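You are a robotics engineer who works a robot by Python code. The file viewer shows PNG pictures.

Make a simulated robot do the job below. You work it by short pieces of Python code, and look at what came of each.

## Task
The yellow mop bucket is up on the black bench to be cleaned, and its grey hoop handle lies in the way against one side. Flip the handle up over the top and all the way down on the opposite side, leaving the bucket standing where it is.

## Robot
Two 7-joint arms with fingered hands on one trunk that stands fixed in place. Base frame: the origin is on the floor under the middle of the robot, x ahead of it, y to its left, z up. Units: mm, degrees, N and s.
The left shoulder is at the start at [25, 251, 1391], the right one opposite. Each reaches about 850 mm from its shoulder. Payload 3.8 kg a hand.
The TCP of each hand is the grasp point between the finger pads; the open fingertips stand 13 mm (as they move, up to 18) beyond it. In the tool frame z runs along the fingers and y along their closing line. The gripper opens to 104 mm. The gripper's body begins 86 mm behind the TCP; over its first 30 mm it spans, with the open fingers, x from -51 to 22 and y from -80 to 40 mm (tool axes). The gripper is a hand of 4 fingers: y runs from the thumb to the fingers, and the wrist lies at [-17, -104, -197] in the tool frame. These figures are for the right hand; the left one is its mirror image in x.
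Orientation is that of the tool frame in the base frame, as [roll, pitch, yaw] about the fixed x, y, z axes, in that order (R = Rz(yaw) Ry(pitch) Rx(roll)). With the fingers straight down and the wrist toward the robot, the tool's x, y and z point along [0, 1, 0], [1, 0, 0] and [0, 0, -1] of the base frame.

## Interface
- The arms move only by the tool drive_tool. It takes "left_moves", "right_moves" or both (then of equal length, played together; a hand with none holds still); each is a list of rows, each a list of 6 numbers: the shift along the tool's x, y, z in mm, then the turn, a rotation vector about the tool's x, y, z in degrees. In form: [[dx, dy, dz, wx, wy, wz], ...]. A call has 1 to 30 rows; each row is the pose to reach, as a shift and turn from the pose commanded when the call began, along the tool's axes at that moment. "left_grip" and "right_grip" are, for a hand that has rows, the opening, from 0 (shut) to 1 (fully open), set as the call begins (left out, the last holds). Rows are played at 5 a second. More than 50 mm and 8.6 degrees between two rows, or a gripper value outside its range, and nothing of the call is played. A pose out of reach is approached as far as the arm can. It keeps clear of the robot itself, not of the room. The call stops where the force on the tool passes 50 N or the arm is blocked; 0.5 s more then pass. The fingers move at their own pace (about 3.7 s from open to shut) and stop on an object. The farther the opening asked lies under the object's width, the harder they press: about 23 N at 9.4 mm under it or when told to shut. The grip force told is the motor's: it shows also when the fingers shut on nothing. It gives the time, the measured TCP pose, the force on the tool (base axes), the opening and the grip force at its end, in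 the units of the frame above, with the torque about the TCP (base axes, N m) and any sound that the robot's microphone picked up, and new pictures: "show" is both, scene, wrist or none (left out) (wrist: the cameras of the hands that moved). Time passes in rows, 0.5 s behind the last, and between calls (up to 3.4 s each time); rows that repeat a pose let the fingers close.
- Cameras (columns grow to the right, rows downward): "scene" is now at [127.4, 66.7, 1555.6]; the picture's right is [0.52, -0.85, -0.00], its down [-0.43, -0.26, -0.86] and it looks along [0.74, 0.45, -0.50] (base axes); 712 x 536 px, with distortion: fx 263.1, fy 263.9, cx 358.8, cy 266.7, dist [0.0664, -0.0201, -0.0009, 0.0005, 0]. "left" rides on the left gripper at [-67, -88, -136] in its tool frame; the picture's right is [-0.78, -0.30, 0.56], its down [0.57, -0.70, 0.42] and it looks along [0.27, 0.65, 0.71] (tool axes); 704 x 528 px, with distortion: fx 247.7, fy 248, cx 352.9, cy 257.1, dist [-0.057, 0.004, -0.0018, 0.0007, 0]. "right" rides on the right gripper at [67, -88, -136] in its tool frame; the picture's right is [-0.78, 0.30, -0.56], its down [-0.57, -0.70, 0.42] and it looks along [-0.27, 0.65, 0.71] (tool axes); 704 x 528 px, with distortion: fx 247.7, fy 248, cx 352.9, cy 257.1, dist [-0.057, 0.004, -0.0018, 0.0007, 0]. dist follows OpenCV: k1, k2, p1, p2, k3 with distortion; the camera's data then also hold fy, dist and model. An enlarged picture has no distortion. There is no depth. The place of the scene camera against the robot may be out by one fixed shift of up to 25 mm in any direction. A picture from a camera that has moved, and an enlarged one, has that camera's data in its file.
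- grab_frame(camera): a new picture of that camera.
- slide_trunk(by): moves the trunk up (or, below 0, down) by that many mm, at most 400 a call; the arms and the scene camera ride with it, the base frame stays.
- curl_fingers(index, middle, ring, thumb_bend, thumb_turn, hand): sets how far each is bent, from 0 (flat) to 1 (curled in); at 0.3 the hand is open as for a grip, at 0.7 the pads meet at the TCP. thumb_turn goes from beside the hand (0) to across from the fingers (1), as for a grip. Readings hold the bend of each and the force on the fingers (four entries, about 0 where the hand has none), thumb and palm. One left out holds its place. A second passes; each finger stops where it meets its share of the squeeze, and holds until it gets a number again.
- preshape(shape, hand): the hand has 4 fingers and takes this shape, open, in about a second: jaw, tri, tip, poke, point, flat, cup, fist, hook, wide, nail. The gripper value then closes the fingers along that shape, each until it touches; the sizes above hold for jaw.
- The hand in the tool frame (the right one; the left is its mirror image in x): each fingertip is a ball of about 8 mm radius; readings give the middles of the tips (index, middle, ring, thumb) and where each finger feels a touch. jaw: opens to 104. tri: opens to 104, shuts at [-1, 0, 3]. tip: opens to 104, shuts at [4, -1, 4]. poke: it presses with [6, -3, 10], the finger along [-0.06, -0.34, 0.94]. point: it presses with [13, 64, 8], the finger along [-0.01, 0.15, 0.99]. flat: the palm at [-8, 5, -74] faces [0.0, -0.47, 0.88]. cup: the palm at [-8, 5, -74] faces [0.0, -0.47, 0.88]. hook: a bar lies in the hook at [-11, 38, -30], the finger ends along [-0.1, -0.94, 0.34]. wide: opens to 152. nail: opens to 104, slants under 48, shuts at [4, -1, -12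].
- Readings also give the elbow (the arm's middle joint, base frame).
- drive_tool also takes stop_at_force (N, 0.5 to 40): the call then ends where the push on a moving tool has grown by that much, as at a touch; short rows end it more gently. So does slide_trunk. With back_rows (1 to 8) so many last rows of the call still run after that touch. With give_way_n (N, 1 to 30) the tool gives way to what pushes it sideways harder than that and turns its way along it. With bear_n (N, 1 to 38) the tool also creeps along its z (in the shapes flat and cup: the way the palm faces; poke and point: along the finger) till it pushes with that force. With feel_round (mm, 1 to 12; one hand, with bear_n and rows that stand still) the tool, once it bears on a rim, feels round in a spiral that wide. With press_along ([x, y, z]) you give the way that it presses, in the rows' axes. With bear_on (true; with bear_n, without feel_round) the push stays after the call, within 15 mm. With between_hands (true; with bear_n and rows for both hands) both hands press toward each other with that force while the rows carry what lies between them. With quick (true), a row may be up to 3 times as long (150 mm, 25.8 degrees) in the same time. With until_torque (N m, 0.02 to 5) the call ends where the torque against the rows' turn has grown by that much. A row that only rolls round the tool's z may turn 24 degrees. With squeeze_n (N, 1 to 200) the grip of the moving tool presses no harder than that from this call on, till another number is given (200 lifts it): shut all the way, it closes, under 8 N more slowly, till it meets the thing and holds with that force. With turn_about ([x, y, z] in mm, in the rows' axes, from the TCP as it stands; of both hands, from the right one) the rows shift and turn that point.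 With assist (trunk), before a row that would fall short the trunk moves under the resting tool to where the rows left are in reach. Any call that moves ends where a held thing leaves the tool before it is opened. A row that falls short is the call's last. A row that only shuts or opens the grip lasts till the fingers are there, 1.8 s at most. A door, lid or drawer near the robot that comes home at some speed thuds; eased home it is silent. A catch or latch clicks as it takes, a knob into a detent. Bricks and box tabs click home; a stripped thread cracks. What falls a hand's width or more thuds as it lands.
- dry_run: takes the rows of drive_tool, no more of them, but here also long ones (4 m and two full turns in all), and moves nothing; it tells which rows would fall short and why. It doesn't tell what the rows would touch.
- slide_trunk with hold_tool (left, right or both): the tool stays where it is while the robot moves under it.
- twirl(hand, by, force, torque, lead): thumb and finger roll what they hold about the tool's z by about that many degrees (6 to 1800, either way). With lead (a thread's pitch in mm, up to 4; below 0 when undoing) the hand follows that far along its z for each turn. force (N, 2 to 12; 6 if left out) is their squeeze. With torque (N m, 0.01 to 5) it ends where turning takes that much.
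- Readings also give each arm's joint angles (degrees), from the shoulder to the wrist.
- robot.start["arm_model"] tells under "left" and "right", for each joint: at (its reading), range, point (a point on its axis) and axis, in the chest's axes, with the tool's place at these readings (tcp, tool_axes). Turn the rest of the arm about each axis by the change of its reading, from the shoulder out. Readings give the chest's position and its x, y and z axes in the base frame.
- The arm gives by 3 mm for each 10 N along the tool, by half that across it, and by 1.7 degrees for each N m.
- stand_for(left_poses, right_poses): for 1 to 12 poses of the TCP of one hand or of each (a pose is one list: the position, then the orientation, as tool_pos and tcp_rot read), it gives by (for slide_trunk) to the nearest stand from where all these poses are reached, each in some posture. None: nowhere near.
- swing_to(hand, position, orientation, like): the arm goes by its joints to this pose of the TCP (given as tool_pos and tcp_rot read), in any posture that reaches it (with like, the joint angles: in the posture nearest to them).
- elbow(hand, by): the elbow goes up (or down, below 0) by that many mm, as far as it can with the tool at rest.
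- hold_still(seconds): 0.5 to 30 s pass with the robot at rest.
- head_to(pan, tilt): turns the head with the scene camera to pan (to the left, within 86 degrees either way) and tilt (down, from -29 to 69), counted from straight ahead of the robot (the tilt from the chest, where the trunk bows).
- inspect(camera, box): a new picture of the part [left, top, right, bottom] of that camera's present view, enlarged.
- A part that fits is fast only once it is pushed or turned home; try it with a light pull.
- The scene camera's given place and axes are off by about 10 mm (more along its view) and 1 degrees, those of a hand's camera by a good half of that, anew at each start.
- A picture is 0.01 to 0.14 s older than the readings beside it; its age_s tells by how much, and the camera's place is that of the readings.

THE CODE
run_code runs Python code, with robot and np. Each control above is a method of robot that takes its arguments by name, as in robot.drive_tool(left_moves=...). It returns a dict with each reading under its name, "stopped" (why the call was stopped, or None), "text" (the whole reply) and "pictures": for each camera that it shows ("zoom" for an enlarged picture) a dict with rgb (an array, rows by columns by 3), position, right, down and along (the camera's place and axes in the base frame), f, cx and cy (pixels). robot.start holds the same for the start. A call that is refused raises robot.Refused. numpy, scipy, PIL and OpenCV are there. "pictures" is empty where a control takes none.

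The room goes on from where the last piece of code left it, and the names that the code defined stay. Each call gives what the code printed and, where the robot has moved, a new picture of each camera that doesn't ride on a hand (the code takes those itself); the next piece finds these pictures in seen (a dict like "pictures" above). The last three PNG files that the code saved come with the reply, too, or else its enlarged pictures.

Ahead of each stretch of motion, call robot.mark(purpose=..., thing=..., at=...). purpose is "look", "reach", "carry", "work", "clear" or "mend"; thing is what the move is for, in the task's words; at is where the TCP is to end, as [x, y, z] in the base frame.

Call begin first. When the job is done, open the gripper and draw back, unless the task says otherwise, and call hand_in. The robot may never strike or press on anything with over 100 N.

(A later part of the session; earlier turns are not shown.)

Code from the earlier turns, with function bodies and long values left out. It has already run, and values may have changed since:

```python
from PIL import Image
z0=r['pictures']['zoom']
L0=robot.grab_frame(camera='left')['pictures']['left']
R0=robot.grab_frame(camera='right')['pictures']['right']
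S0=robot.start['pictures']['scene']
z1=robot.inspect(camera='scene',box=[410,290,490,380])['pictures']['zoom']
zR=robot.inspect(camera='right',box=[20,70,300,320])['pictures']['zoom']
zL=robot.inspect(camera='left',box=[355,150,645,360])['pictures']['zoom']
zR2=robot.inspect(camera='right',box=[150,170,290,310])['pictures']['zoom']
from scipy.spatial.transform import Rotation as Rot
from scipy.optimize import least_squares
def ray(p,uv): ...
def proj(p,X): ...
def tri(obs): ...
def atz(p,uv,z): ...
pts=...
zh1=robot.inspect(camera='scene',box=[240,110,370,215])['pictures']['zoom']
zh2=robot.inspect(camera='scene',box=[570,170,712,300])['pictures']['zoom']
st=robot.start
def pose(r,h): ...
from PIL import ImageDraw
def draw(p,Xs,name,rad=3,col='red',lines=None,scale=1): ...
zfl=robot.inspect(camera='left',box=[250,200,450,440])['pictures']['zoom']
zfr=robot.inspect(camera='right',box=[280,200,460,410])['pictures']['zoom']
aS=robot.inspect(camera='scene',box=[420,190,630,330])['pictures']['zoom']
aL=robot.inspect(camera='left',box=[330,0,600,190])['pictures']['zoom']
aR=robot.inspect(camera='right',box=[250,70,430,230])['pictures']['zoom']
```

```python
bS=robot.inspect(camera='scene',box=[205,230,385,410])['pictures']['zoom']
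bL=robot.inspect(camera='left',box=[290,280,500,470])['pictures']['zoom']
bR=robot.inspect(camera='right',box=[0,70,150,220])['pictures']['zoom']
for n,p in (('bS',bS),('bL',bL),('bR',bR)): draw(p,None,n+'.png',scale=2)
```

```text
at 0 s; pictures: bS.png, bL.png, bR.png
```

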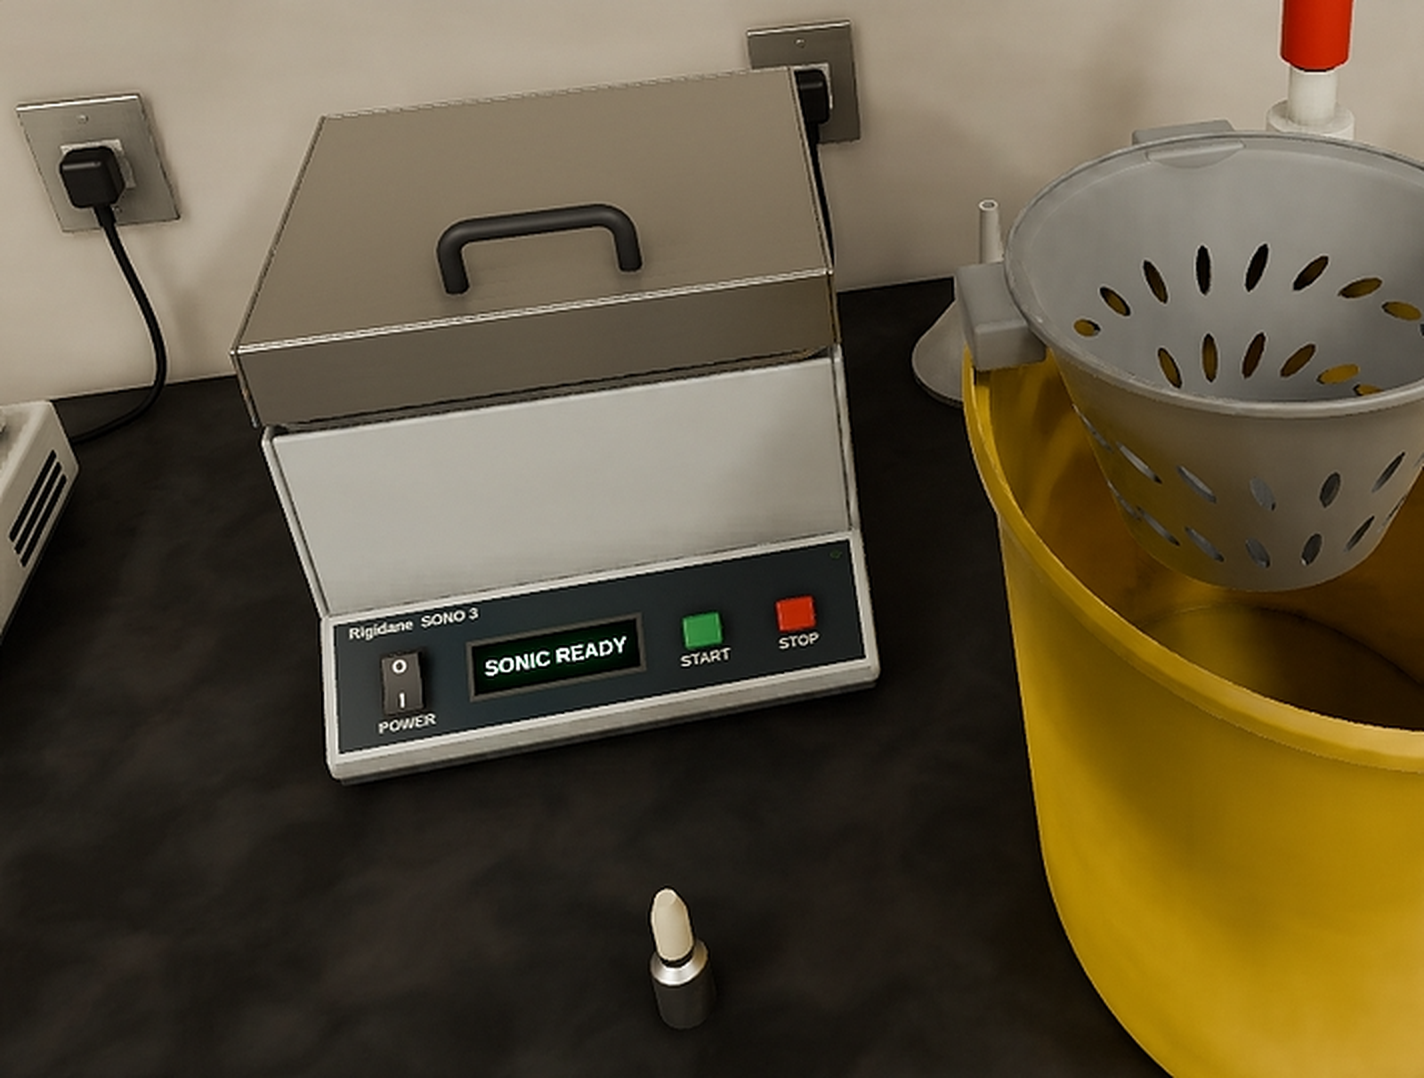

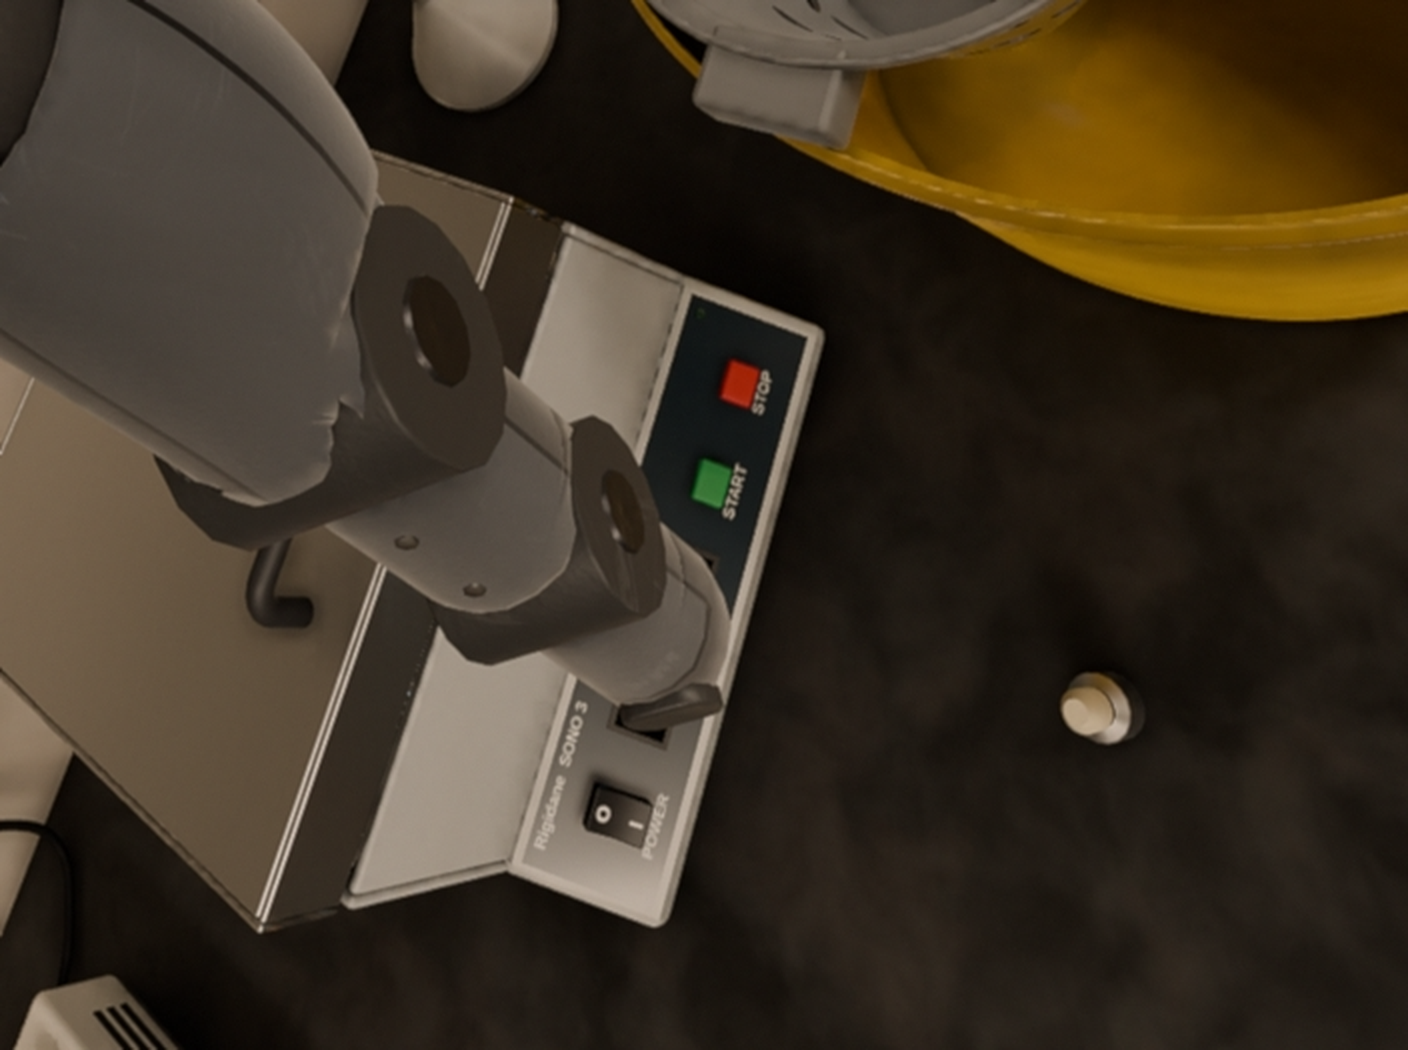

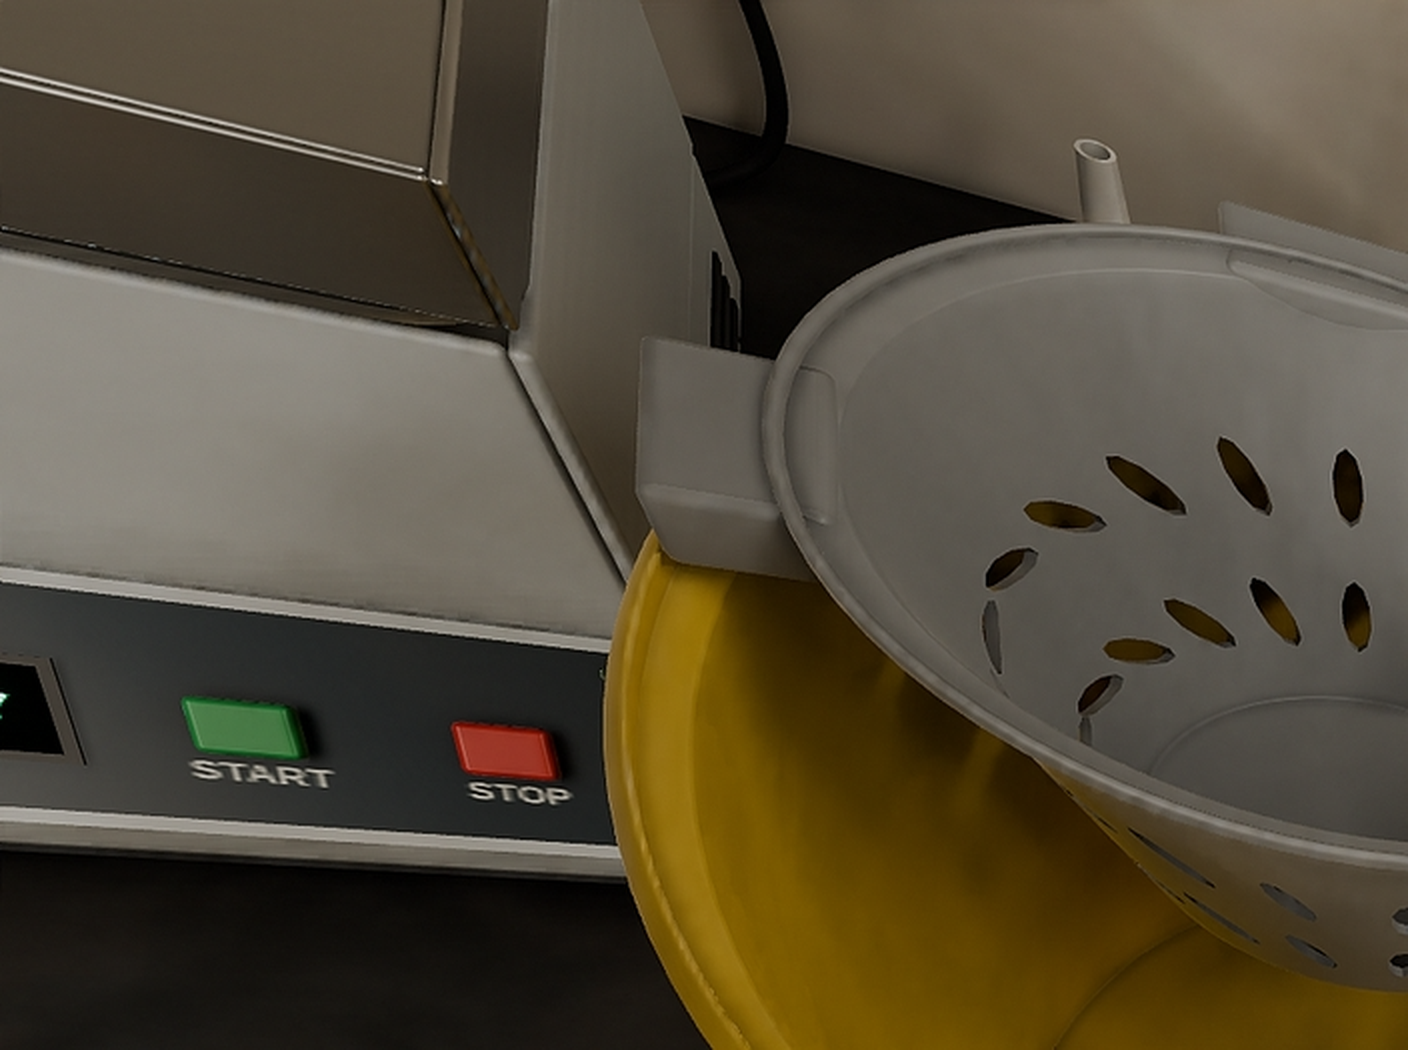

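```python
def s(uv,k): return ((uv[0]+.5)/k-.5,(uv[1]+.5)/k-.5)
F={}
def add(n,*o): F[n]=[(c,p,s(uv,k)) for c,p,uv,k in o]
for n,(a,b,c) in dict(lTL=((787,340),(432,452),(909,484)),lBL=((750,449),(464,535),(848,562)),lBR=((898,430),(497,446),(955,590)),dot=((1165,435),(487,341),(1140,636)),matL=((748,932),(765,769),(659,964)),matR=((1001,882),(804,607),(845,968)),cap=((151,467),(261,905),(309,338)),spur=((162,332),(123,842),(405,164)),tabR2=((128,611),(602,977),(73,590))).items():
    add(n,('S',aS,a,2),('L',aL,b,2),('R',aR,c,2))
for n,o in dict(green=((703,630),(711,483),(241,727)),red=((797,613),(739,383),(503,751)),lidR=((829,272),(511,200),(432,180)),lidL=((235,352),(260,922)),pTR=((851,539),(693,294)),pBR=((865,656),(808,337)),O=((399,666),(603,814)),drop=((667,892),(1075,710))).items():
    add(n,*[(c,p,uv,2) for (c,p),uv in zip((('S',bS),('L',bL),('R',bR)),o)])
add('funnel',('S',bS,(989,205),2),('L',zfl,(479,231),1.5),('R',bR,(1095,151),2))
add('padL',('S',z1,(219,402),1),('R',zR2,(163,413),1),('L',zL,(614,279),1))
add('padR',('S',z1,(297,389),1),('R',zR2,(239,404),1),('L',zL,(616,237),1))
# hand features: (left cam, scene-left, right cam, scene-right)
HF=dict(s1=((498,589),(207,301),(534,600),(536,189)),s2=((540,619),(202,339),(489,634),(515,252)),t1=((517,458),(266,269),(514,461),(432,114)),t2=((634,570),(243,394),(390,587),(386,311)),i1=((462,89),(475,279),(567,86),(266,84)),i2=((513,119),(493,349),(511,118),(220,170)),
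 ti=((519,147),(487,385),(506,155),(229,215)),tm=((454,193),(437,381),(577,206),(343,236)))
PL,RL=pose(st,'left');PR,RR=pose(st,'right')
def corr(p,c6):
    q=dict(p);Rm=Rot.from_rotvec(np.radians(c6[3:])).as_matrix()
    B=np.stack([p['right'],p['down'],p['along']],1)
    q['position']=p['position']+B@c6[:3];B2=B@Rm
    q['right'],q['down'],q['along']=B2.T
    return q
names=list(F);hn=list(HF)
X0=np.array([tri([(p,uv) for c,p,uv in F[n]])[0] for n in names])
H0=np.array([RR.T@(tri([(zfr,s(HF[n][2],1.5)),(zh2,HF[n][3])])[0]-PR) for n in hn])
def ang(p,X,uv): 
    o,d=ray(p,uv);e=(X-o)/np.linalg.norm(X-o);return np.degrees(e-d)
def res(x):
    C=dict(S=x[:6],L=x[6:12],R=x[12:18]);X=x[18:18+3*len(names)].reshape(-1,3);H=x[18+3*len(names):].reshape(-1,3)
    r=[C['S'][:3]/15,C['S'][3:]/0.8,C['L'][:3]/4,C['L'][3:]/0.45,C['R'][:3]/4,C['R'][3:]/0.45]
    for n,Xi in zip(names,X):
        for c,p,uv in F[n]: r.append(ang(corr(p,C[c]),Xi,uv)/0.06)
    for n,h in zip(hn,H):
        o=HF[n];XL=PL+RL@(h*[-1,1,1]);XR=PR+RR@h;w=0.5 if n[:2] in('ti','tm') else 0.25
        r+=[ang(corr(zfl,C['L']),XL,s(o[0],1.5))/w,ang(corr(zh1,C['S']),XL,o[1])/w*2,ang(corr(zfr,C['R']),XR,s(o[2],1.5))/w,ang(corr(zh2,C['S']),XR,o[3])/w*1.5]
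    r.append((H[hn.index('ti')]-[12.1,59,3])/2);r.append((H[hn.index('tm')]-[-11,59.6,4])/2)
    r.append([(X[names.index('lidL')][2]-X[names.index('lidR')][2])/1.5,(X[names.index('matL')][2]-X[names.index('matR')][2])/1.5])
    return np.concatenate(r)
sol=least_squares(res,np.concatenate([np.zeros(18),X0.ravel(),H0.ravel()]),loss='soft_l1')
x=sol.x;CAL=dict(S=x[:6],L=x[6:12],R=x[12:18])
np.set_printoptions(precision=2)
print(CAL,sol.cost,len(sol.fun),np.abs(sol.fun).max())
cov=np.linalg.inv(sol.jac.T@sol.jac);sd=np.sqrt(np.diag(cov))
np.set_printoptions(precision=1)
for i,n in enumerate(names+hn): print(n,x[18+3*i:21+3*i],sd[18+3*i:21+3*i])
```

```text
{'S': array([-15.13,  19.13,  -0.46,   0.12,  -0.37,   0.47]), 'L': array([-1.32, -5.74,  1.69, -0.28, -0.53, -0.15]), 'R': array([ -1.57,   1.28, -12.15,   0.23,  -0.28,  -0.46])} 15.865671176493404 287 3.0369918490334644
lTL [1281.8    6.6 1128.3] [12.7  2.9  6.9]
lBL [1282.7    6.  1062.8] [13.2  3.   7.6]
lBR [1356.8  -64.9 1060.5] [14.6  3.8  8.1]
dot [1868.1 -288.3  899.5] [28.4  8.7 13.4]
matL [1051.9  -47.6  900.8] [10.2  3.1  8.7]
matR [1164.6 -158.6  900.7] [11.8  4.5  8.8]
cap [1067.7  286.5 1074.4] [9.5 2.4 6.4]
spur [1264.9  337.9 1071.3] [13.   3.3  7.4]
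tabR2 [ 718.4  209.4 1185.2] [4.7 1.1 4.1]
green [519.2 562.2 952.3] [4.2 4.3 6.4]
red [552.8 528.8 952.3] [4.4 4.  6.5]
lidR [ 602.7  526.4 1133.4] [4.  3.7 4.4]
lidL [ 415.2  713.9 1133.2] [3.  5.5 4.4]
pTR [594.7 525.3 972.1] [4.7 4.1 6.5]
pBR [562.4 493.2 932.2] [4.6 3.7 6.8]
O [418.1 665.1 961.9] [3.8 5.4 6.4]
drop [386.3 453.1 972.3] [3.6 3.  6.1]
funnel [ 851.7  610.4 1024.9] [7.4 5.6 6.6]
padL [ 454.6  145.7 1160.1] [3.1 0.7 4.1]
padR [ 472.4  127.6 1159.8] [3.1 0.8 4.1]
s1 [  2.8 -53.5 -41. ] [1.9 2.2 2.1]
s2 [  2.  -56.8 -31.3] [1.9 2.2 2.1]
t1 [ 16.2 -42.3 -48.8] [1.8 2.2 2. ]
t2 [ 11.6 -53.  -16.4] [1.8 2.2 2.2]
i1 [ 20.6  46.1 -33.8] [1.8 2.8 2.1]
i2 [ 20.   54.4 -10.1] [1.9 2.9 2.2]
ti [12.7 58.8  3.3] [1.5 1.7 1.6]
tm [-10.6  60.    4.1] [1.6 1.8 1.6]
at 0 s; pictures: none, as the robot has not moved
```

```python
cS=lambda p:corr(p,CAL['S']);cL=lambda p:corr(p,CAL['L']);cR=lambda p:corr(p,CAL['R'])
hL=robot.inspect(camera='left',box=[560,180,660,280])['pictures']['zoom']
draw(hL,None,'hL.png',scale=2);draw(z1,None,'z1.png',scale=2);draw(zR2,None,'zR2.png',scale=2)
```

```text
at 0 s; pictures: hL.png, z1.png, zR2.png
```

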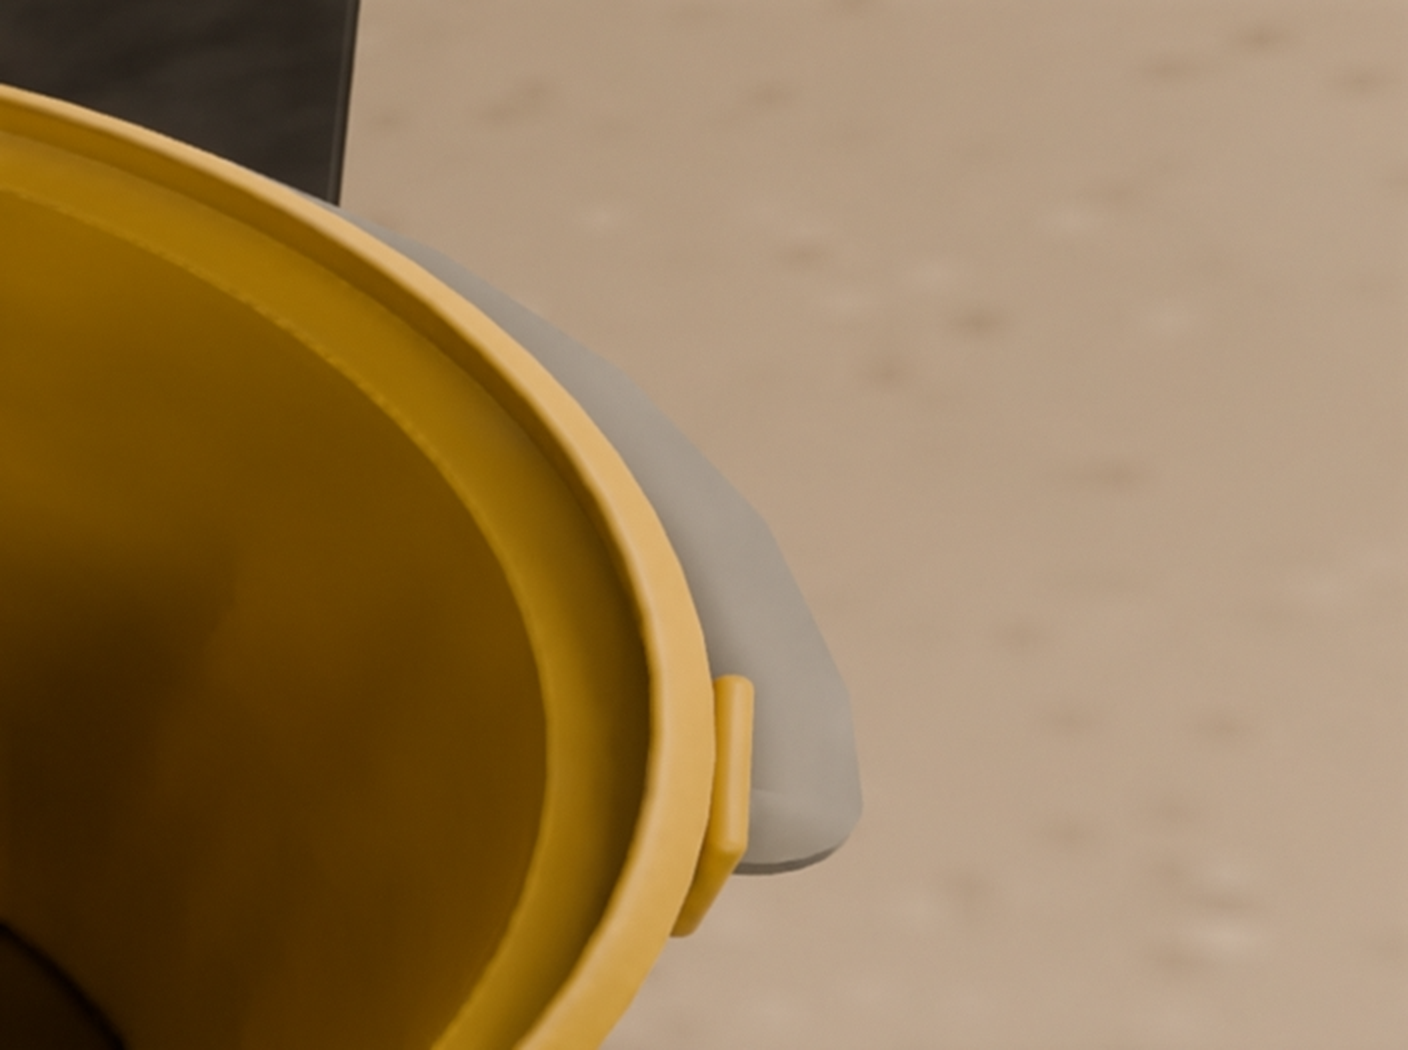

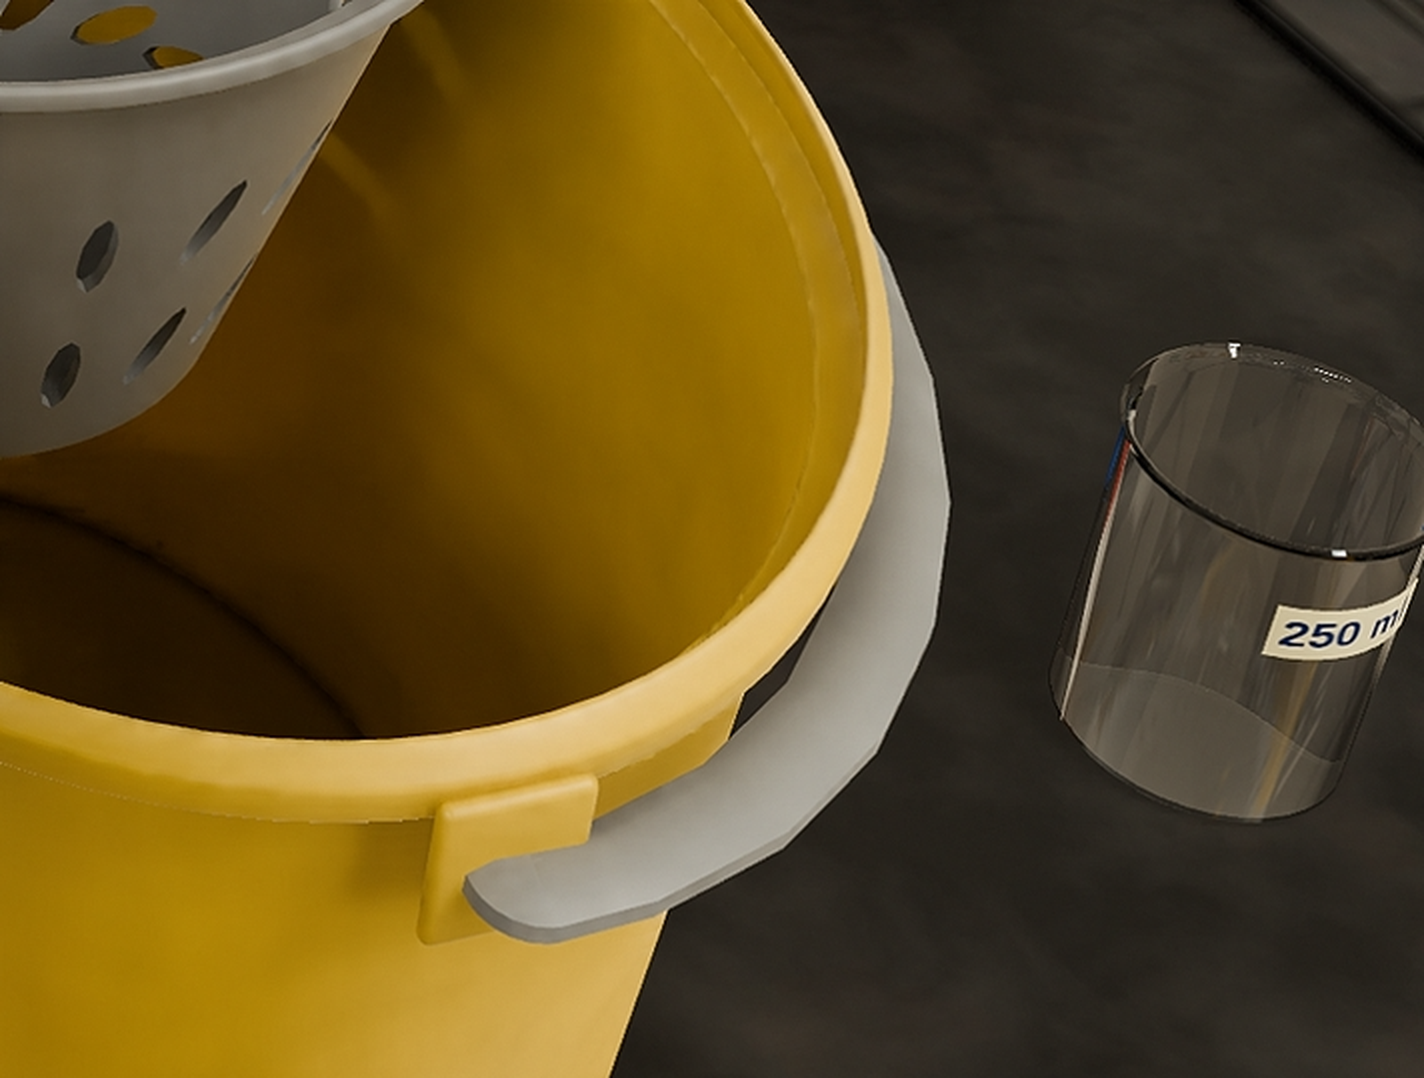

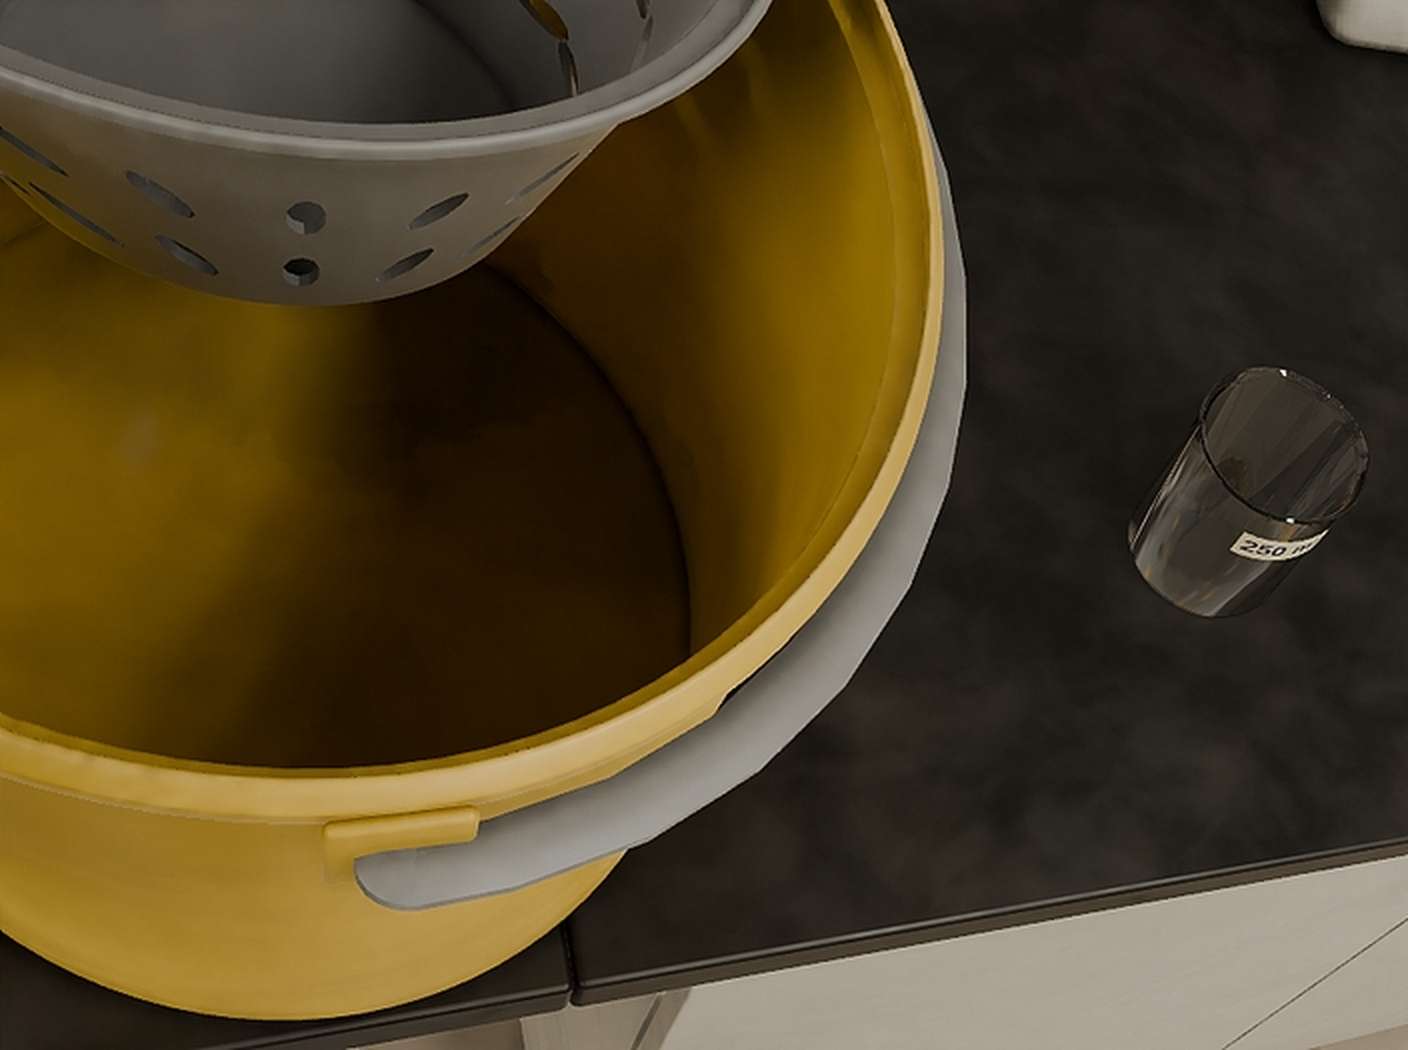

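```python
vS=[(545,927),(660,903),(778,838),(877,750),(935,630),(951,505),(933,378),(885,255)]
vR=[(410,905),(520,885),(642,842),(752,775),(843,688),(910,588),(950,485),(967,385),(965,285),(948,180)]
vL=[(862,810),(848,690),(765,520),(620,370),(440,250)]
V=[]
for i in range(8):
    o=[(cS(z1),s(vS[i],2)),(cR(zR2),s(vR[i],2))]+([(cL(hL),s(vL[i],2))] if i<5 else [])
    X,e=tri(o);V.append(X);print(i,X,e)
V=np.array(V)
print('padBL',*tri([(cS(z1),s((421,943),2)),(cR(zR2),s((325,880),2)),(cL(hL),s((690,935),2))]))
# rim top edge points
rim=[(cL(zL),[(240,97),(300,88),(360,88),(420,95),(480,113),(540,143),(580,185),(598,225),(595,270),(575,310),(530,347),(480,374),(420,396),(360,407),(300,411),(240,407),(180,393),(75,325)]),
(cR(zR),[(160,175),(153,220),(165,275),(200,330),(250,376),(310,407),(370,423),(430,425),(480,411),(525,378),(553,335),(562,290),(556,250)]),
(cS(z0),[(190,175),(202,218),(240,268),(290,302),(350,325),(410,331),(460,324),(500,300),(526,262),(528,225),(510,182),(480,147)])]
def rr(q):
    cx,cy,th,a,b,z,n=q;out=[]
    for p,l in rim:
        for uv in l:
            X=atz(p,uv,z)[:2]-[cx,cy];u=X@[np.cos(th),np.sin(th)];v=X@[-np.sin(th),np.cos(th)]
            k=(abs(u/a)**n+abs(v/b)**n)**(1/n);out.append((1-1/k)*np.hypot(u,v))
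    return np.array(out)
so=least_squares(rr,[590,265,.78,180,130,1165,2]);q=so.x;print(q,np.degrees(q[2]),q[6],so.fun)
U=np.array([np.cos(q[2]),np.sin(q[2]),0]);W=np.array([-U[1],U[0],0]);Z=np.array([0,0,1.])
C0=np.array([q[0],q[1],0]);B=np.stack([U,W,Z],1)
print((V-C0)@B)
XX={n:x[18+3*i:21+3*i] for i,n in enumerate(names)}
for n in XX: print(n,(XX[n]-C0)@B)
```

```text
0 [ 454.9  127.  1145.4] [0.9 0.7 1.4]
1 [ 469.5  114.3 1143.2] [0.3 0.4 0.7]
2 [ 492.1  102.  1142.2] [0.7 1.6 2.2]
3 [ 520.3   93.6 1139.6] [0.4 2.3 2.7]
4 [ 550.9   91.3 1139.5] [0.2 1.8 1.7]
5 [ 582.2   95.  1139.9] [0. 0.]
6 [ 615.6  104.8 1138.8] [0. 0.]
7 [ 645.   119.6 1140.2] [0.6 0.6]
padBL [ 454.7  144.7 1130.8] [0.4 0.4 0.8]
[ 597.7  270.8    0.8  182.8  136.  1164.8    2. ] 46.1751453347602 1.967084990379569 [ 0.4  0.5  0.   0.7  0.4  1.5  0.7  0.8  0.4  0.6 -1.6 -2.5 -2.3 -2.5 -2.  -1.4 -0.8  0.   0.7  0.8  1.2  1.1  1.4  0.5  0.1  0.4 -0.1 -1.6 -0.5
  1.2  1.7  0.   1.   2.7  2.1  1.4 -0.8 -0.8 -1.8 -0.1  0.4 -1.  -3. ]
[[-202.7    3.5 1145.4]
 [-201.7  -15.8 1143.2]
 [-195.   -40.7 1142.2]
 [-181.5  -66.8 1139.6]
 [-161.9  -90.5 1139.5]
 [-137.6 -110.5 1139.9]
 [-107.4 -127.8 1138.8]
 [ -76.4 -138.8 1140.2]]
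lTL [ 283.1 -676.4 1128.3]
lBL [ 283.3 -677.6 1062.8]
lBR [ 283.4 -780.1 1060.5]
dot [  476.3 -1303.7   899.5]
matL [  84.8 -548.1  900.8]
matR [  82.8 -706.3  900.7]
cap [ 336.8 -328.2 1074.4]
spur [ 510.4 -434.9 1071.3]
tabR2 [  39.3 -129.5 1185.2]
green [155.8 258.4 952.3]
red [155.1 211.1 952.3]
lidR [ 187.9  173.4 1133.4]
lidL [ 193.2  438.5 1133.2]
pTR [181.5 178.4 972.1]
pBR [136.  179.5 932.2]
O [160.1 402.6 961.9]
drop [-14.8 278.8 972.3]
funnel [ 420.8   51.9 1024.9]
padL [-189.4   16.6 1160.1]
padR [-190.1   -8.7 1159.8]
at 0 s; pictures: none, as the robot has not moved
```

```python
T={}
T['Ln']=tri([(cS(bS),s((970,328),2)),(cL(bL),s((833,140),2)),(cR(bR),s((641,487),2))])
T['Lf']=tri([(cS(bS),s((957,268),2)),(cL(bL),s((695,103),2)),(cR(bR),s((645,338),2))])
T['Rn']=(XX['tabR2'],0)
T['Rf']=tri([(cS(aS),s((72,551),2)),(cL(aL),s((488,987),2)),(cR(aR),s((45,475),2))])
T['Fl']=tri([(cS(bS),s((1135,130),2)),(cL(zfl),s((588,137),1.5)),(cR(bR),s((1221,204),2))])
T['Fr']=tri([(cS(bS),s((1228,120),2)),(cL(zfl),s((612,76),1.5)),(cR(zR),(406,76))])
T['knob']=tri([(cS(S0),(297,53)),(cL(L0),(24,138))])
T['cabcorner']=tri([(cS(S0),(320,120)),(cL(L0),(137,247))])
T['redtop']=tri([(cS(S0),(397,223)),(cL(aL),s((64,1015),2)),(cR(R0),(218,55))])
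T['beaker']=tri([(cS(z1),s((1280,450),2)),(cL(aL),s((873,915),2)),(cR(zR2),s((1283,445),2))])
for k,(X,e) in T.items(): print(k,X,(X-C0)@B,e)
for uv in vR: print((atz(cR(zR2),s(uv,2),1139)-C0)@B)
print('inner')
for uv in [(592,840),(650,797),(720,750),(785,680),(835,590)]: print((atz(cS(z1),s(uv,2),1141)-C0)@B)
print('bottom')
for uv in [(300,445),(340,476),(390,488),(440,478),(470,458)]: print((atz(cR(zR),uv,899)-C0)@B)
for uv in [(240,430),(290,450),(360,454),(420,442),(470,415)]: print((atz(cL(zL),uv,899)-C0)@B)
print('cab')
for uv in [(0,122),(320,120),(487,114)]:
    o,d=ray(cS(S0),uv)
    for u in (170,200,230): print(uv,(o+d*(u-(o-C0)@U)/(d@U)-C0)@B)
for uv in [(137,247),(300,3)]:
    o,d=ray(cL(L0),uv)
    for u in (170,200,230): print('L',uv,(o+d*(u-(o-C0)@U)/(d@U)-C0)@B)
```

```text
Ln [ 531.8  389.2 1188.3] [  39.8  129.6 1188.3] [1.3 1.8 2.2]
Lf [ 567.6  423.4 1186.2] [  89.2  127.5 1186.2] [0.8 0.7 0.4]
Rn [ 718.4  209.4 1185.2] [  39.3 -129.5 1185.2] 0
Rf [ 754.4  242.5 1183.9] [  88.1 -132.6 1183.9] [0.8 0.5 0.8]
Fl [ 715.9  423.  1186. ] [ 191.7   20.2 1186. ] [1.1 0.8 1.2]
Fr [ 749.3  389.  1186.1] [ 190.2  -27.5 1186.1] [0.7 0.4 0.3]
knob [ 622.5  525.3 1632.5] [ 200.7  158.4 1632.5] [1.4 1.4]
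cabcorner [ 356.8  291.9 1550.1] [-151.6  188.5 1550.1] [25.3 25.3]
redtop [ 904.4  410.6 1216.1] [ 313.2 -124.4 1216.1] [1.5 0.6 1.4]
beaker [817.9  38.3 990.7] [ -15.2 -319.8  990.7] [0.3 0.9 0.6]
[-201.2    3.5 1139. ]
[-200.6  -16.  1139. ]
[-195.1  -40.  1139. ]
[-182.7  -64.9 1139. ]
[-163.1  -89.1 1139. ]
[-137.2 -110.8 1139. ]
[-107.5 -127.8 1139. ]
[ -76.2 -139.6 1139. ]
[ -43.  -146.8 1139. ]
[  -6.4 -150.5 1139. ]
inner
[-187.   -12.9 1141. ]
[-181.8  -25.9 1141. ]
[-176.4  -41.5 1141. ]
[-166.2  -59.6 1141. ]
[-150.8  -78.8 1141. ]
bottom
[-84.5  98.9 899. ]
[-128.5   68.8  899. ]
[-153.5   26.4  899. ]
[-152.7  -23.3  899. ]
[-133.1  -59.1  899. ]
[ 47.5 112.2 899. ]
[ -4.2 119.2 899. ]
[-64.6 105.1 899. ]
[-109.5   80.   899. ]
[-143.1   45.   899. ]
cab
(0, 122) [ 170.   655.9 1521.7]
(0, 122) [ 200.   676.3 1520.9]
(0, 122) [ 230.   696.7 1520.1]
(320, 120) [ 170.   128.8 1523. ]
(320, 120) [ 200.   124.8 1522.3]
(320, 120) [ 230.   120.8 1521.5]
(487, 114) [ 170.  -277.8 1525.2]
(487, 114) [ 200.  -300.6 1524.6]
(487, 114) [ 230.  -323.4 1523.9]
L (137, 247) [ 170.   202.  1526.7]
L (137, 247) [ 200.   201.7 1522.7]
L (137, 247) [ 230.   201.5 1518.7]
L (300, 3) [ 170.  -181.6 1526.5]
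L (300, 3) [ 200.  -220.8 1522.5]
L (300, 3) [ 230.  -260.  1518.5]
at 0 s; pictures: none, as the robot has not moved
```

```python
th=np.radians(45.1);U=np.array([np.cos(th),np.sin(th),0]);W=np.array([-U[1],U[0],0]);B=np.stack([U,W,Z],1)
A0=np.array([597.7,270.8,1144.5])
am=robot.start['arm_model']['right']
CP=np.array(st['chest position']);CA=np.array(st['chest axes']).T
def fk(qq,am=am,CP=CP,full=False):
    R=np.eye(3);t=np.zeros(3);P=[]
    for i in range(7):
        p=np.array(am['point'][i]);a=np.array(am['axis'][i]);a=a/np.linalg.norm(a)
        P.append(CP+CA@(R@p+t))
        Ri=Rot.from_rotvec(a*np.radians(qq[i]-am['at'][i])).as_matrix()
        t=t+R@(p-Ri@p);R=R@Ri
    pos=CP+CA@(R@np.array(am['tcp'])+t);Rt=CA@R@np.array(am['tool_axes']).T
    return (pos,Rt,np.array(P)) if full else (pos,Rt)
q0=np.array(am['at']);print(fk(q0,full=True))
lo,hi=np.array(am['range']).T
def ik(P,R,qs,CP=CP):
    def f(qq):
        p,r=fk(qq,CP=CP)
        return np.concatenate([p-P,np.degrees(Rot.from_matrix(R.T@r).as_rotvec())*4,(qq-qs)*0.02,0.6*((qq-(lo+hi)/2)/((hi-lo)/2))**5])
    so=least_squares(f,np.clip(qs,lo+1.1,hi-1.1),bounds=(lo+1,hi-1));return so.x,np.linalg.norm(so.fun[:6])
def grip_pose(phi,u,r,tilt,sg):
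    # phi: 0 = handle level on the right, 180 = level on the left; sg=+1 fingers lead (thumb below at start)
    f=np.radians(phi);rad=-W*np.cos(f)+Z*np.sin(f);tan=W*np.sin(f)+Z*np.cos(f)
    t=np.radians(tilt);z=U*np.cos(t)-rad*np.sin(t);y=sg*tan
    return A0+u*U+r*rad,np.stack([np.cross(y,z),y,z],1)
def interp(P0,R0,P1,R1,n):
    rv=Rot.from_matrix(R0.T@R1).as_rotvec()
    return [(P0+(P1-P0)*k/n,R0@Rot.from_rotvec(rv*k/n).as_matrix()) for k in range(1,n+1)]
for sg in (1,-1):
  for tilt in (15,30):
    print('sg',sg,'tilt',tilt)
    P1,R1=grip_pose(-3,-160,85,tilt,sg);qq=q0
    for P,R in interp(PR,RR,P1-60*R1[:,2],R1,10): qq,e=ik(P,R,qq)
    print('pre',qq,e)
    for phi in np.linspace(-3,183,13):
        qq,e=ik(*grip_pose(phi,-160,85,tilt,sg),qq);J=fk(qq,full=True)[2];print(round(phi),qq,round(e,1),J[3],J[5])
```

```text
(array([ 429.1,  -26.5, 1434.3]), array([[ 0.,  1.,  0.],
       [ 1., -0.,  0.],
       [ 0.,  0., -1.]]), array([[  26.3, -182.8, 1391.5],
       [  26.3, -251.8, 1391.5],
       [ 101.8, -284.5, 1442.3],
       [ 284.6, -333.2, 1568.9],
       [ 313.7, -243.1, 1600.1],
       [ 324.4,  -43.3, 1630.7],
       [ 357.5,  -43.4, 1586.9]]))
sg 1 tilt 15
pre [  33.6   14.8  -60.4   65.8 -157.5  -54.5 -159. ] 0.010799832826781732
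-3 [  40.9    4.3  -65.5   49.6 -153.6  -58.8 -159.7] 0.0 [ 244.2 -249.3 1152.1] [ 457.5  -77.3 1032.3]
12 [  46.5   10.4  -70.9   58.1 -155.6  -52.8 -167. ] 0.0 [ 263.7 -282.3 1173.5] [ 475.   -94.7 1075.5]
28 [  51.1   15.   -72.9   66.8 -162.5  -44.5 -171. ] 0.0 [ 277.3 -307.8 1194.9] [ 483.6 -103.4 1123.8]
44 [  63.    18.9  -83.2   72.9 -163.   -37.9 -171. ] 18.9 [ 306.3 -328.2 1248.2] [ 496.8 -106.4 1184.9]
59 [  76.7   20.2  -94.3   79.9 -163.   -29.  -171. ] 34.5 [ 329.1 -335.3 1313.1] [ 493.7  -94.  1249.2]
74 [  90.6   18.  -104.9   86.9 -163.   -18.5 -171. ] 44.7 [ 341.7 -324.1 1383. ] [ 473.   -66.6 1306.4]
90 [ 103.4   12.1 -114.    93.  -163.    -7.3 -171. ] 48.6 [ 342.  -292.8 1450. ] [ 437.9  -29.  1346.8]
106 [ 114.1    3.2 -121.2   97.5 -163.     3.5 -171. ] 45.9 [ 329.3 -244.3 1505.3] [ 395.    11.4 1364.8]
121 [ 122.5   -7.7 -127.1  100.2 -163.    13.  -171. ] 37.2 [ 304.7 -185.  1542.7] [ 352.2   47.6 1360.8]
136 [ 129.1  -19.5 -132.2  101.2 -163.    20.7 -171. ] 23.2 [ 271.2 -123.3 1559.7] [ 316.1   74.7 1340.1]
152 [ 133.3  -22.  -133.7  105.6 -163.    23.7 -171. ] 45.8 [ 254.5 -111.2 1573.1] [ 298.1   66.7 1336.7]
168 [ 136.5  -22.  -134.5  110.3 -163.    25.6 -171. ] 103.1 [ 244.4 -111.4 1585.3] [ 286.8   51.6 1338.2]
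183 [ 139.   -22.  -135.5  114.2 -163.    27.3 -171. ] 161.6 [ 236.  -111.8 1594.6] [ 278.6   36.7 1338.5]
sg 1 tilt 30
pre [  47.6   10.3  -75.4   43.1 -154.4  -73.9 -142.1] 0.02184268538323782
-3 [  52.5   -6.5  -81.2   17.6 -149.4  -81.8 -139.7] 0.1 [ 277.9 -186.3 1198.6] [ 506.5  -92.8 1030. ]
12 [  58.6    6.2  -88.3   41.5 -150.1  -68.4 -151.1] 0.0 [ 300.6 -257.1 1219.8] [ 523.3 -109.5 1085.4]
28 [  66.7   12.8  -94.4   55.6 -152.   -57.6 -158.8] 0.0 [ 318.3 -294.6 1258.6] [ 529.  -115.1 1145.2]
44 [  75.6   16.6  -99.9   67.1 -154.5  -46.3 -164.2] 0.0 [ 331.2 -316.2 1303.8] [ 523.1 -109.2 1205. ]
59 [  85.1   17.8 -105.5   77.  -157.3  -34.5 -167.7] 0.0 [ 339.7 -323.  1352.7] [ 506.1  -92.3 1260.3]
74 [  95.2   15.9 -111.5   85.1 -159.6  -22.7 -169.5] 0.0 [ 343.8 -313.5 1405.1] [ 479.2  -65.5 1307.3]
90 [ 105.6   10.6 -118.1   91.5 -160.6  -11.3 -169.9] 0.0 [ 340.8 -285.4 1460.3] [ 444.4  -30.8 1342.4]
106 [ 116.     1.7 -124.6   95.7 -160.1   -1.1 -169. ] 0.0 [ 325.6 -236.8 1513.9] [ 404.3    9.2 1363. ]
121 [ 126.4  -10.9 -130.7   97.7 -157.2    6.9 -167.1] 0.0 [ 291.5 -168.7 1557.5] [ 361.7   51.6 1367.8]
136 [ 133.1  -22.  -133.8   99.2 -151.1   14.5 -171. ] 9.9 [ 255.2 -111.2 1572.2] [ 322.    81.5 1353.5]
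152 [ 131.2  -22.  -134.9  104.5 -161.1   24.  -171. ] 55.8 [ 261.5 -111.6 1564.2] [ 304.7   65.1 1326.8]
168 [ 132.4  -22.  -136.2  109.  -163.    28.6 -171. ] 107.4 [ 258.  -112.  1569.2] [ 293.5   48.9 1319.6]
183 [ 133.7  -22.  -137.5  112.9 -163.    32.6 -171. ] 163.4 [ 254.6 -112.5 1574. ] [ 285.    33.3 1314.6]
sg -1 tilt 15
pre [  62.2   31.   -81.1  103.9 -127.    36.7   18.4] 0.00737230261117377
-3 [  64.5   20.6  -81.7   92.1 -124.8   36.3   16.3] 0.0 [ 308.  -338.1 1257.5] [ 436.2  -68.3 1242.6]
12 [  68.1   19.1  -83.1   97.2 -138.7   47.5   20.8] 0.0 [ 317.6 -329.5 1273.7] [ 414.4  -46.6 1272.4]
28 [  72.9   16.2  -86.9  101.  -148.6   58.5   22.5] 0.0 [ 329.2 -313.3 1295.2] [ 387.8  -20.  1292.9]
44 [  78.8   11.7  -93.2  103.3 -155.6   69.    23.2] 0.0 [ 340.6 -288.4 1323.3] [ 358.2    9.4 1302.6]
59 [  86.     5.4 -101.5  103.9 -159.7   78.5   24.1] 0.0 [ 348.3 -253.1 1358.4] [ 327.9   39.6 1300.8]
74 [  93.2   -3.1 -110.6  102.9 -160.9   87.1   25. ] 0.0 [ 346.9 -206.8 1394.4] [ 299.    68.4 1287.7]
90 [  98.2  -12.7 -118.9  100.2 -160.6   94.8   24.2] 0.0 [ 334.4 -155.8 1417.5] [ 273.7   93.6 1264.1]
106 [  99.2  -21.3 -125.6   96.1 -162.   101.9   19.3] 0.0 [ 317.4 -112.4 1417.1] [ 253.7  113.5 1231.9]
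121 [ 101.1  -22.  -126.6   98.6 -163.   104.4    8.7] 34.5 [ 314.8 -109.  1426.1] [ 244.5  107.4 1232.1]
136 [ 104.   -22.  -127.3  101.9 -163.   104.6   -2. ] 75.0 [ 312.8 -109.2 1440.3] [ 238.6   98.  1237.8]
152 [ 106.6  -22.  -127.8  104.5 -163.   103.3  -13.4] 114.7 [ 310.3 -109.3 1453.4] [ 234.8   90.  1243.6]
168 [ 109.1  -22.  -128.1  106.5 -163.   100.5  -25.8] 152.6 [ 307.5 -109.4 1465.3] [ 232.9   84.  1249.8]
183 [ 111.2  -22.  -128.1  107.6 -163.    96.1  -39.9] 187.2 [ 304.7 -109.4 1475.4] [ 233.2   80.9 1256.2]
sg -1 tilt 30
pre [ 69.3  31.  -86.7  91.  -82.9  31.7 -28.7] 0.0018069628654896772
-3 [ 70.7  20.8 -87.4  82.3 -84.5  31.5 -25.9] 0.0 [ 319.6 -338.8 1285.6] [ 481.9  -91.8 1240. ]
12 [  76.7   20.4  -89.9   89.5 -108.    37.6   -8.3] 0.0 [ 329.3 -336.7 1315.4] [ 459.4  -69.4 1283. ]
28 [  81.6   18.   -91.8   95.3 -124.    48.2    1.4] 0.0 [ 337.9 -323.2 1340.4] [ 429.5  -39.6 1315.9]
44 [  86.9   13.4  -95.3   99.3 -134.2   59.7    6.2] 0.0 [ 345.8 -298.1 1367.3] [ 394.5   -4.7 1336.4]
59 [  92.4    6.9 -100.2  101.4 -140.7   70.9    8.7] 0.0 [ 349.9 -261.5 1395.4] [ 356.8   32.8 1342.9]
74 [  97.6   -1.5 -106.1  101.4 -144.3   81.2    9.7] 0.0 [ 346.5 -214.8 1421.4] [ 319.3   70.2 1335. ]
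90 [ 101.3  -11.1 -112.2   99.2 -146.3   90.6    9. ] 0.0 [ 334.2 -162.8 1437.4] [ 284.7  104.7 1313.2]
106 [ 101.7  -20.4 -117.9   95.1 -149.3   99.5    5.1] 0.0 [ 316.7 -115.  1433.4] [ 255.5  133.8 1279.2]
121 [  93.6  -22.  -118.2   92.9 -163.   108.5   -9.3] 13.2 [ 315.8 -106.8 1391.8] [ 237.5  142.6 1246.6]
136 [  97.5  -22.  -122.1   97.2 -163.   108.7  -15.6] 55.4 [ 315.6 -107.8 1410. ] [ 232.9  124.1 1240.2]
152 [ 100.8  -22.  -124.7  100.5 -163.   108.   -23.6] 97.9 [ 314.6 -108.5 1425.4] [ 230.9  109.1 1238.1]
168 [ 103.6  -22.  -126.7  103.  -163.   106.3  -32.8] 139.7 [ 313.  -109.  1438.7] [ 230.8   97.2 1238.3]
183 [ 106.1  -22.  -128.1  104.9 -163.   103.5  -43.4] 179.5 [ 310.9 -109.4 1450.8] [ 232.2   88.  1240.4]
at 0 s; pictures: none, as the robot has not moved
```

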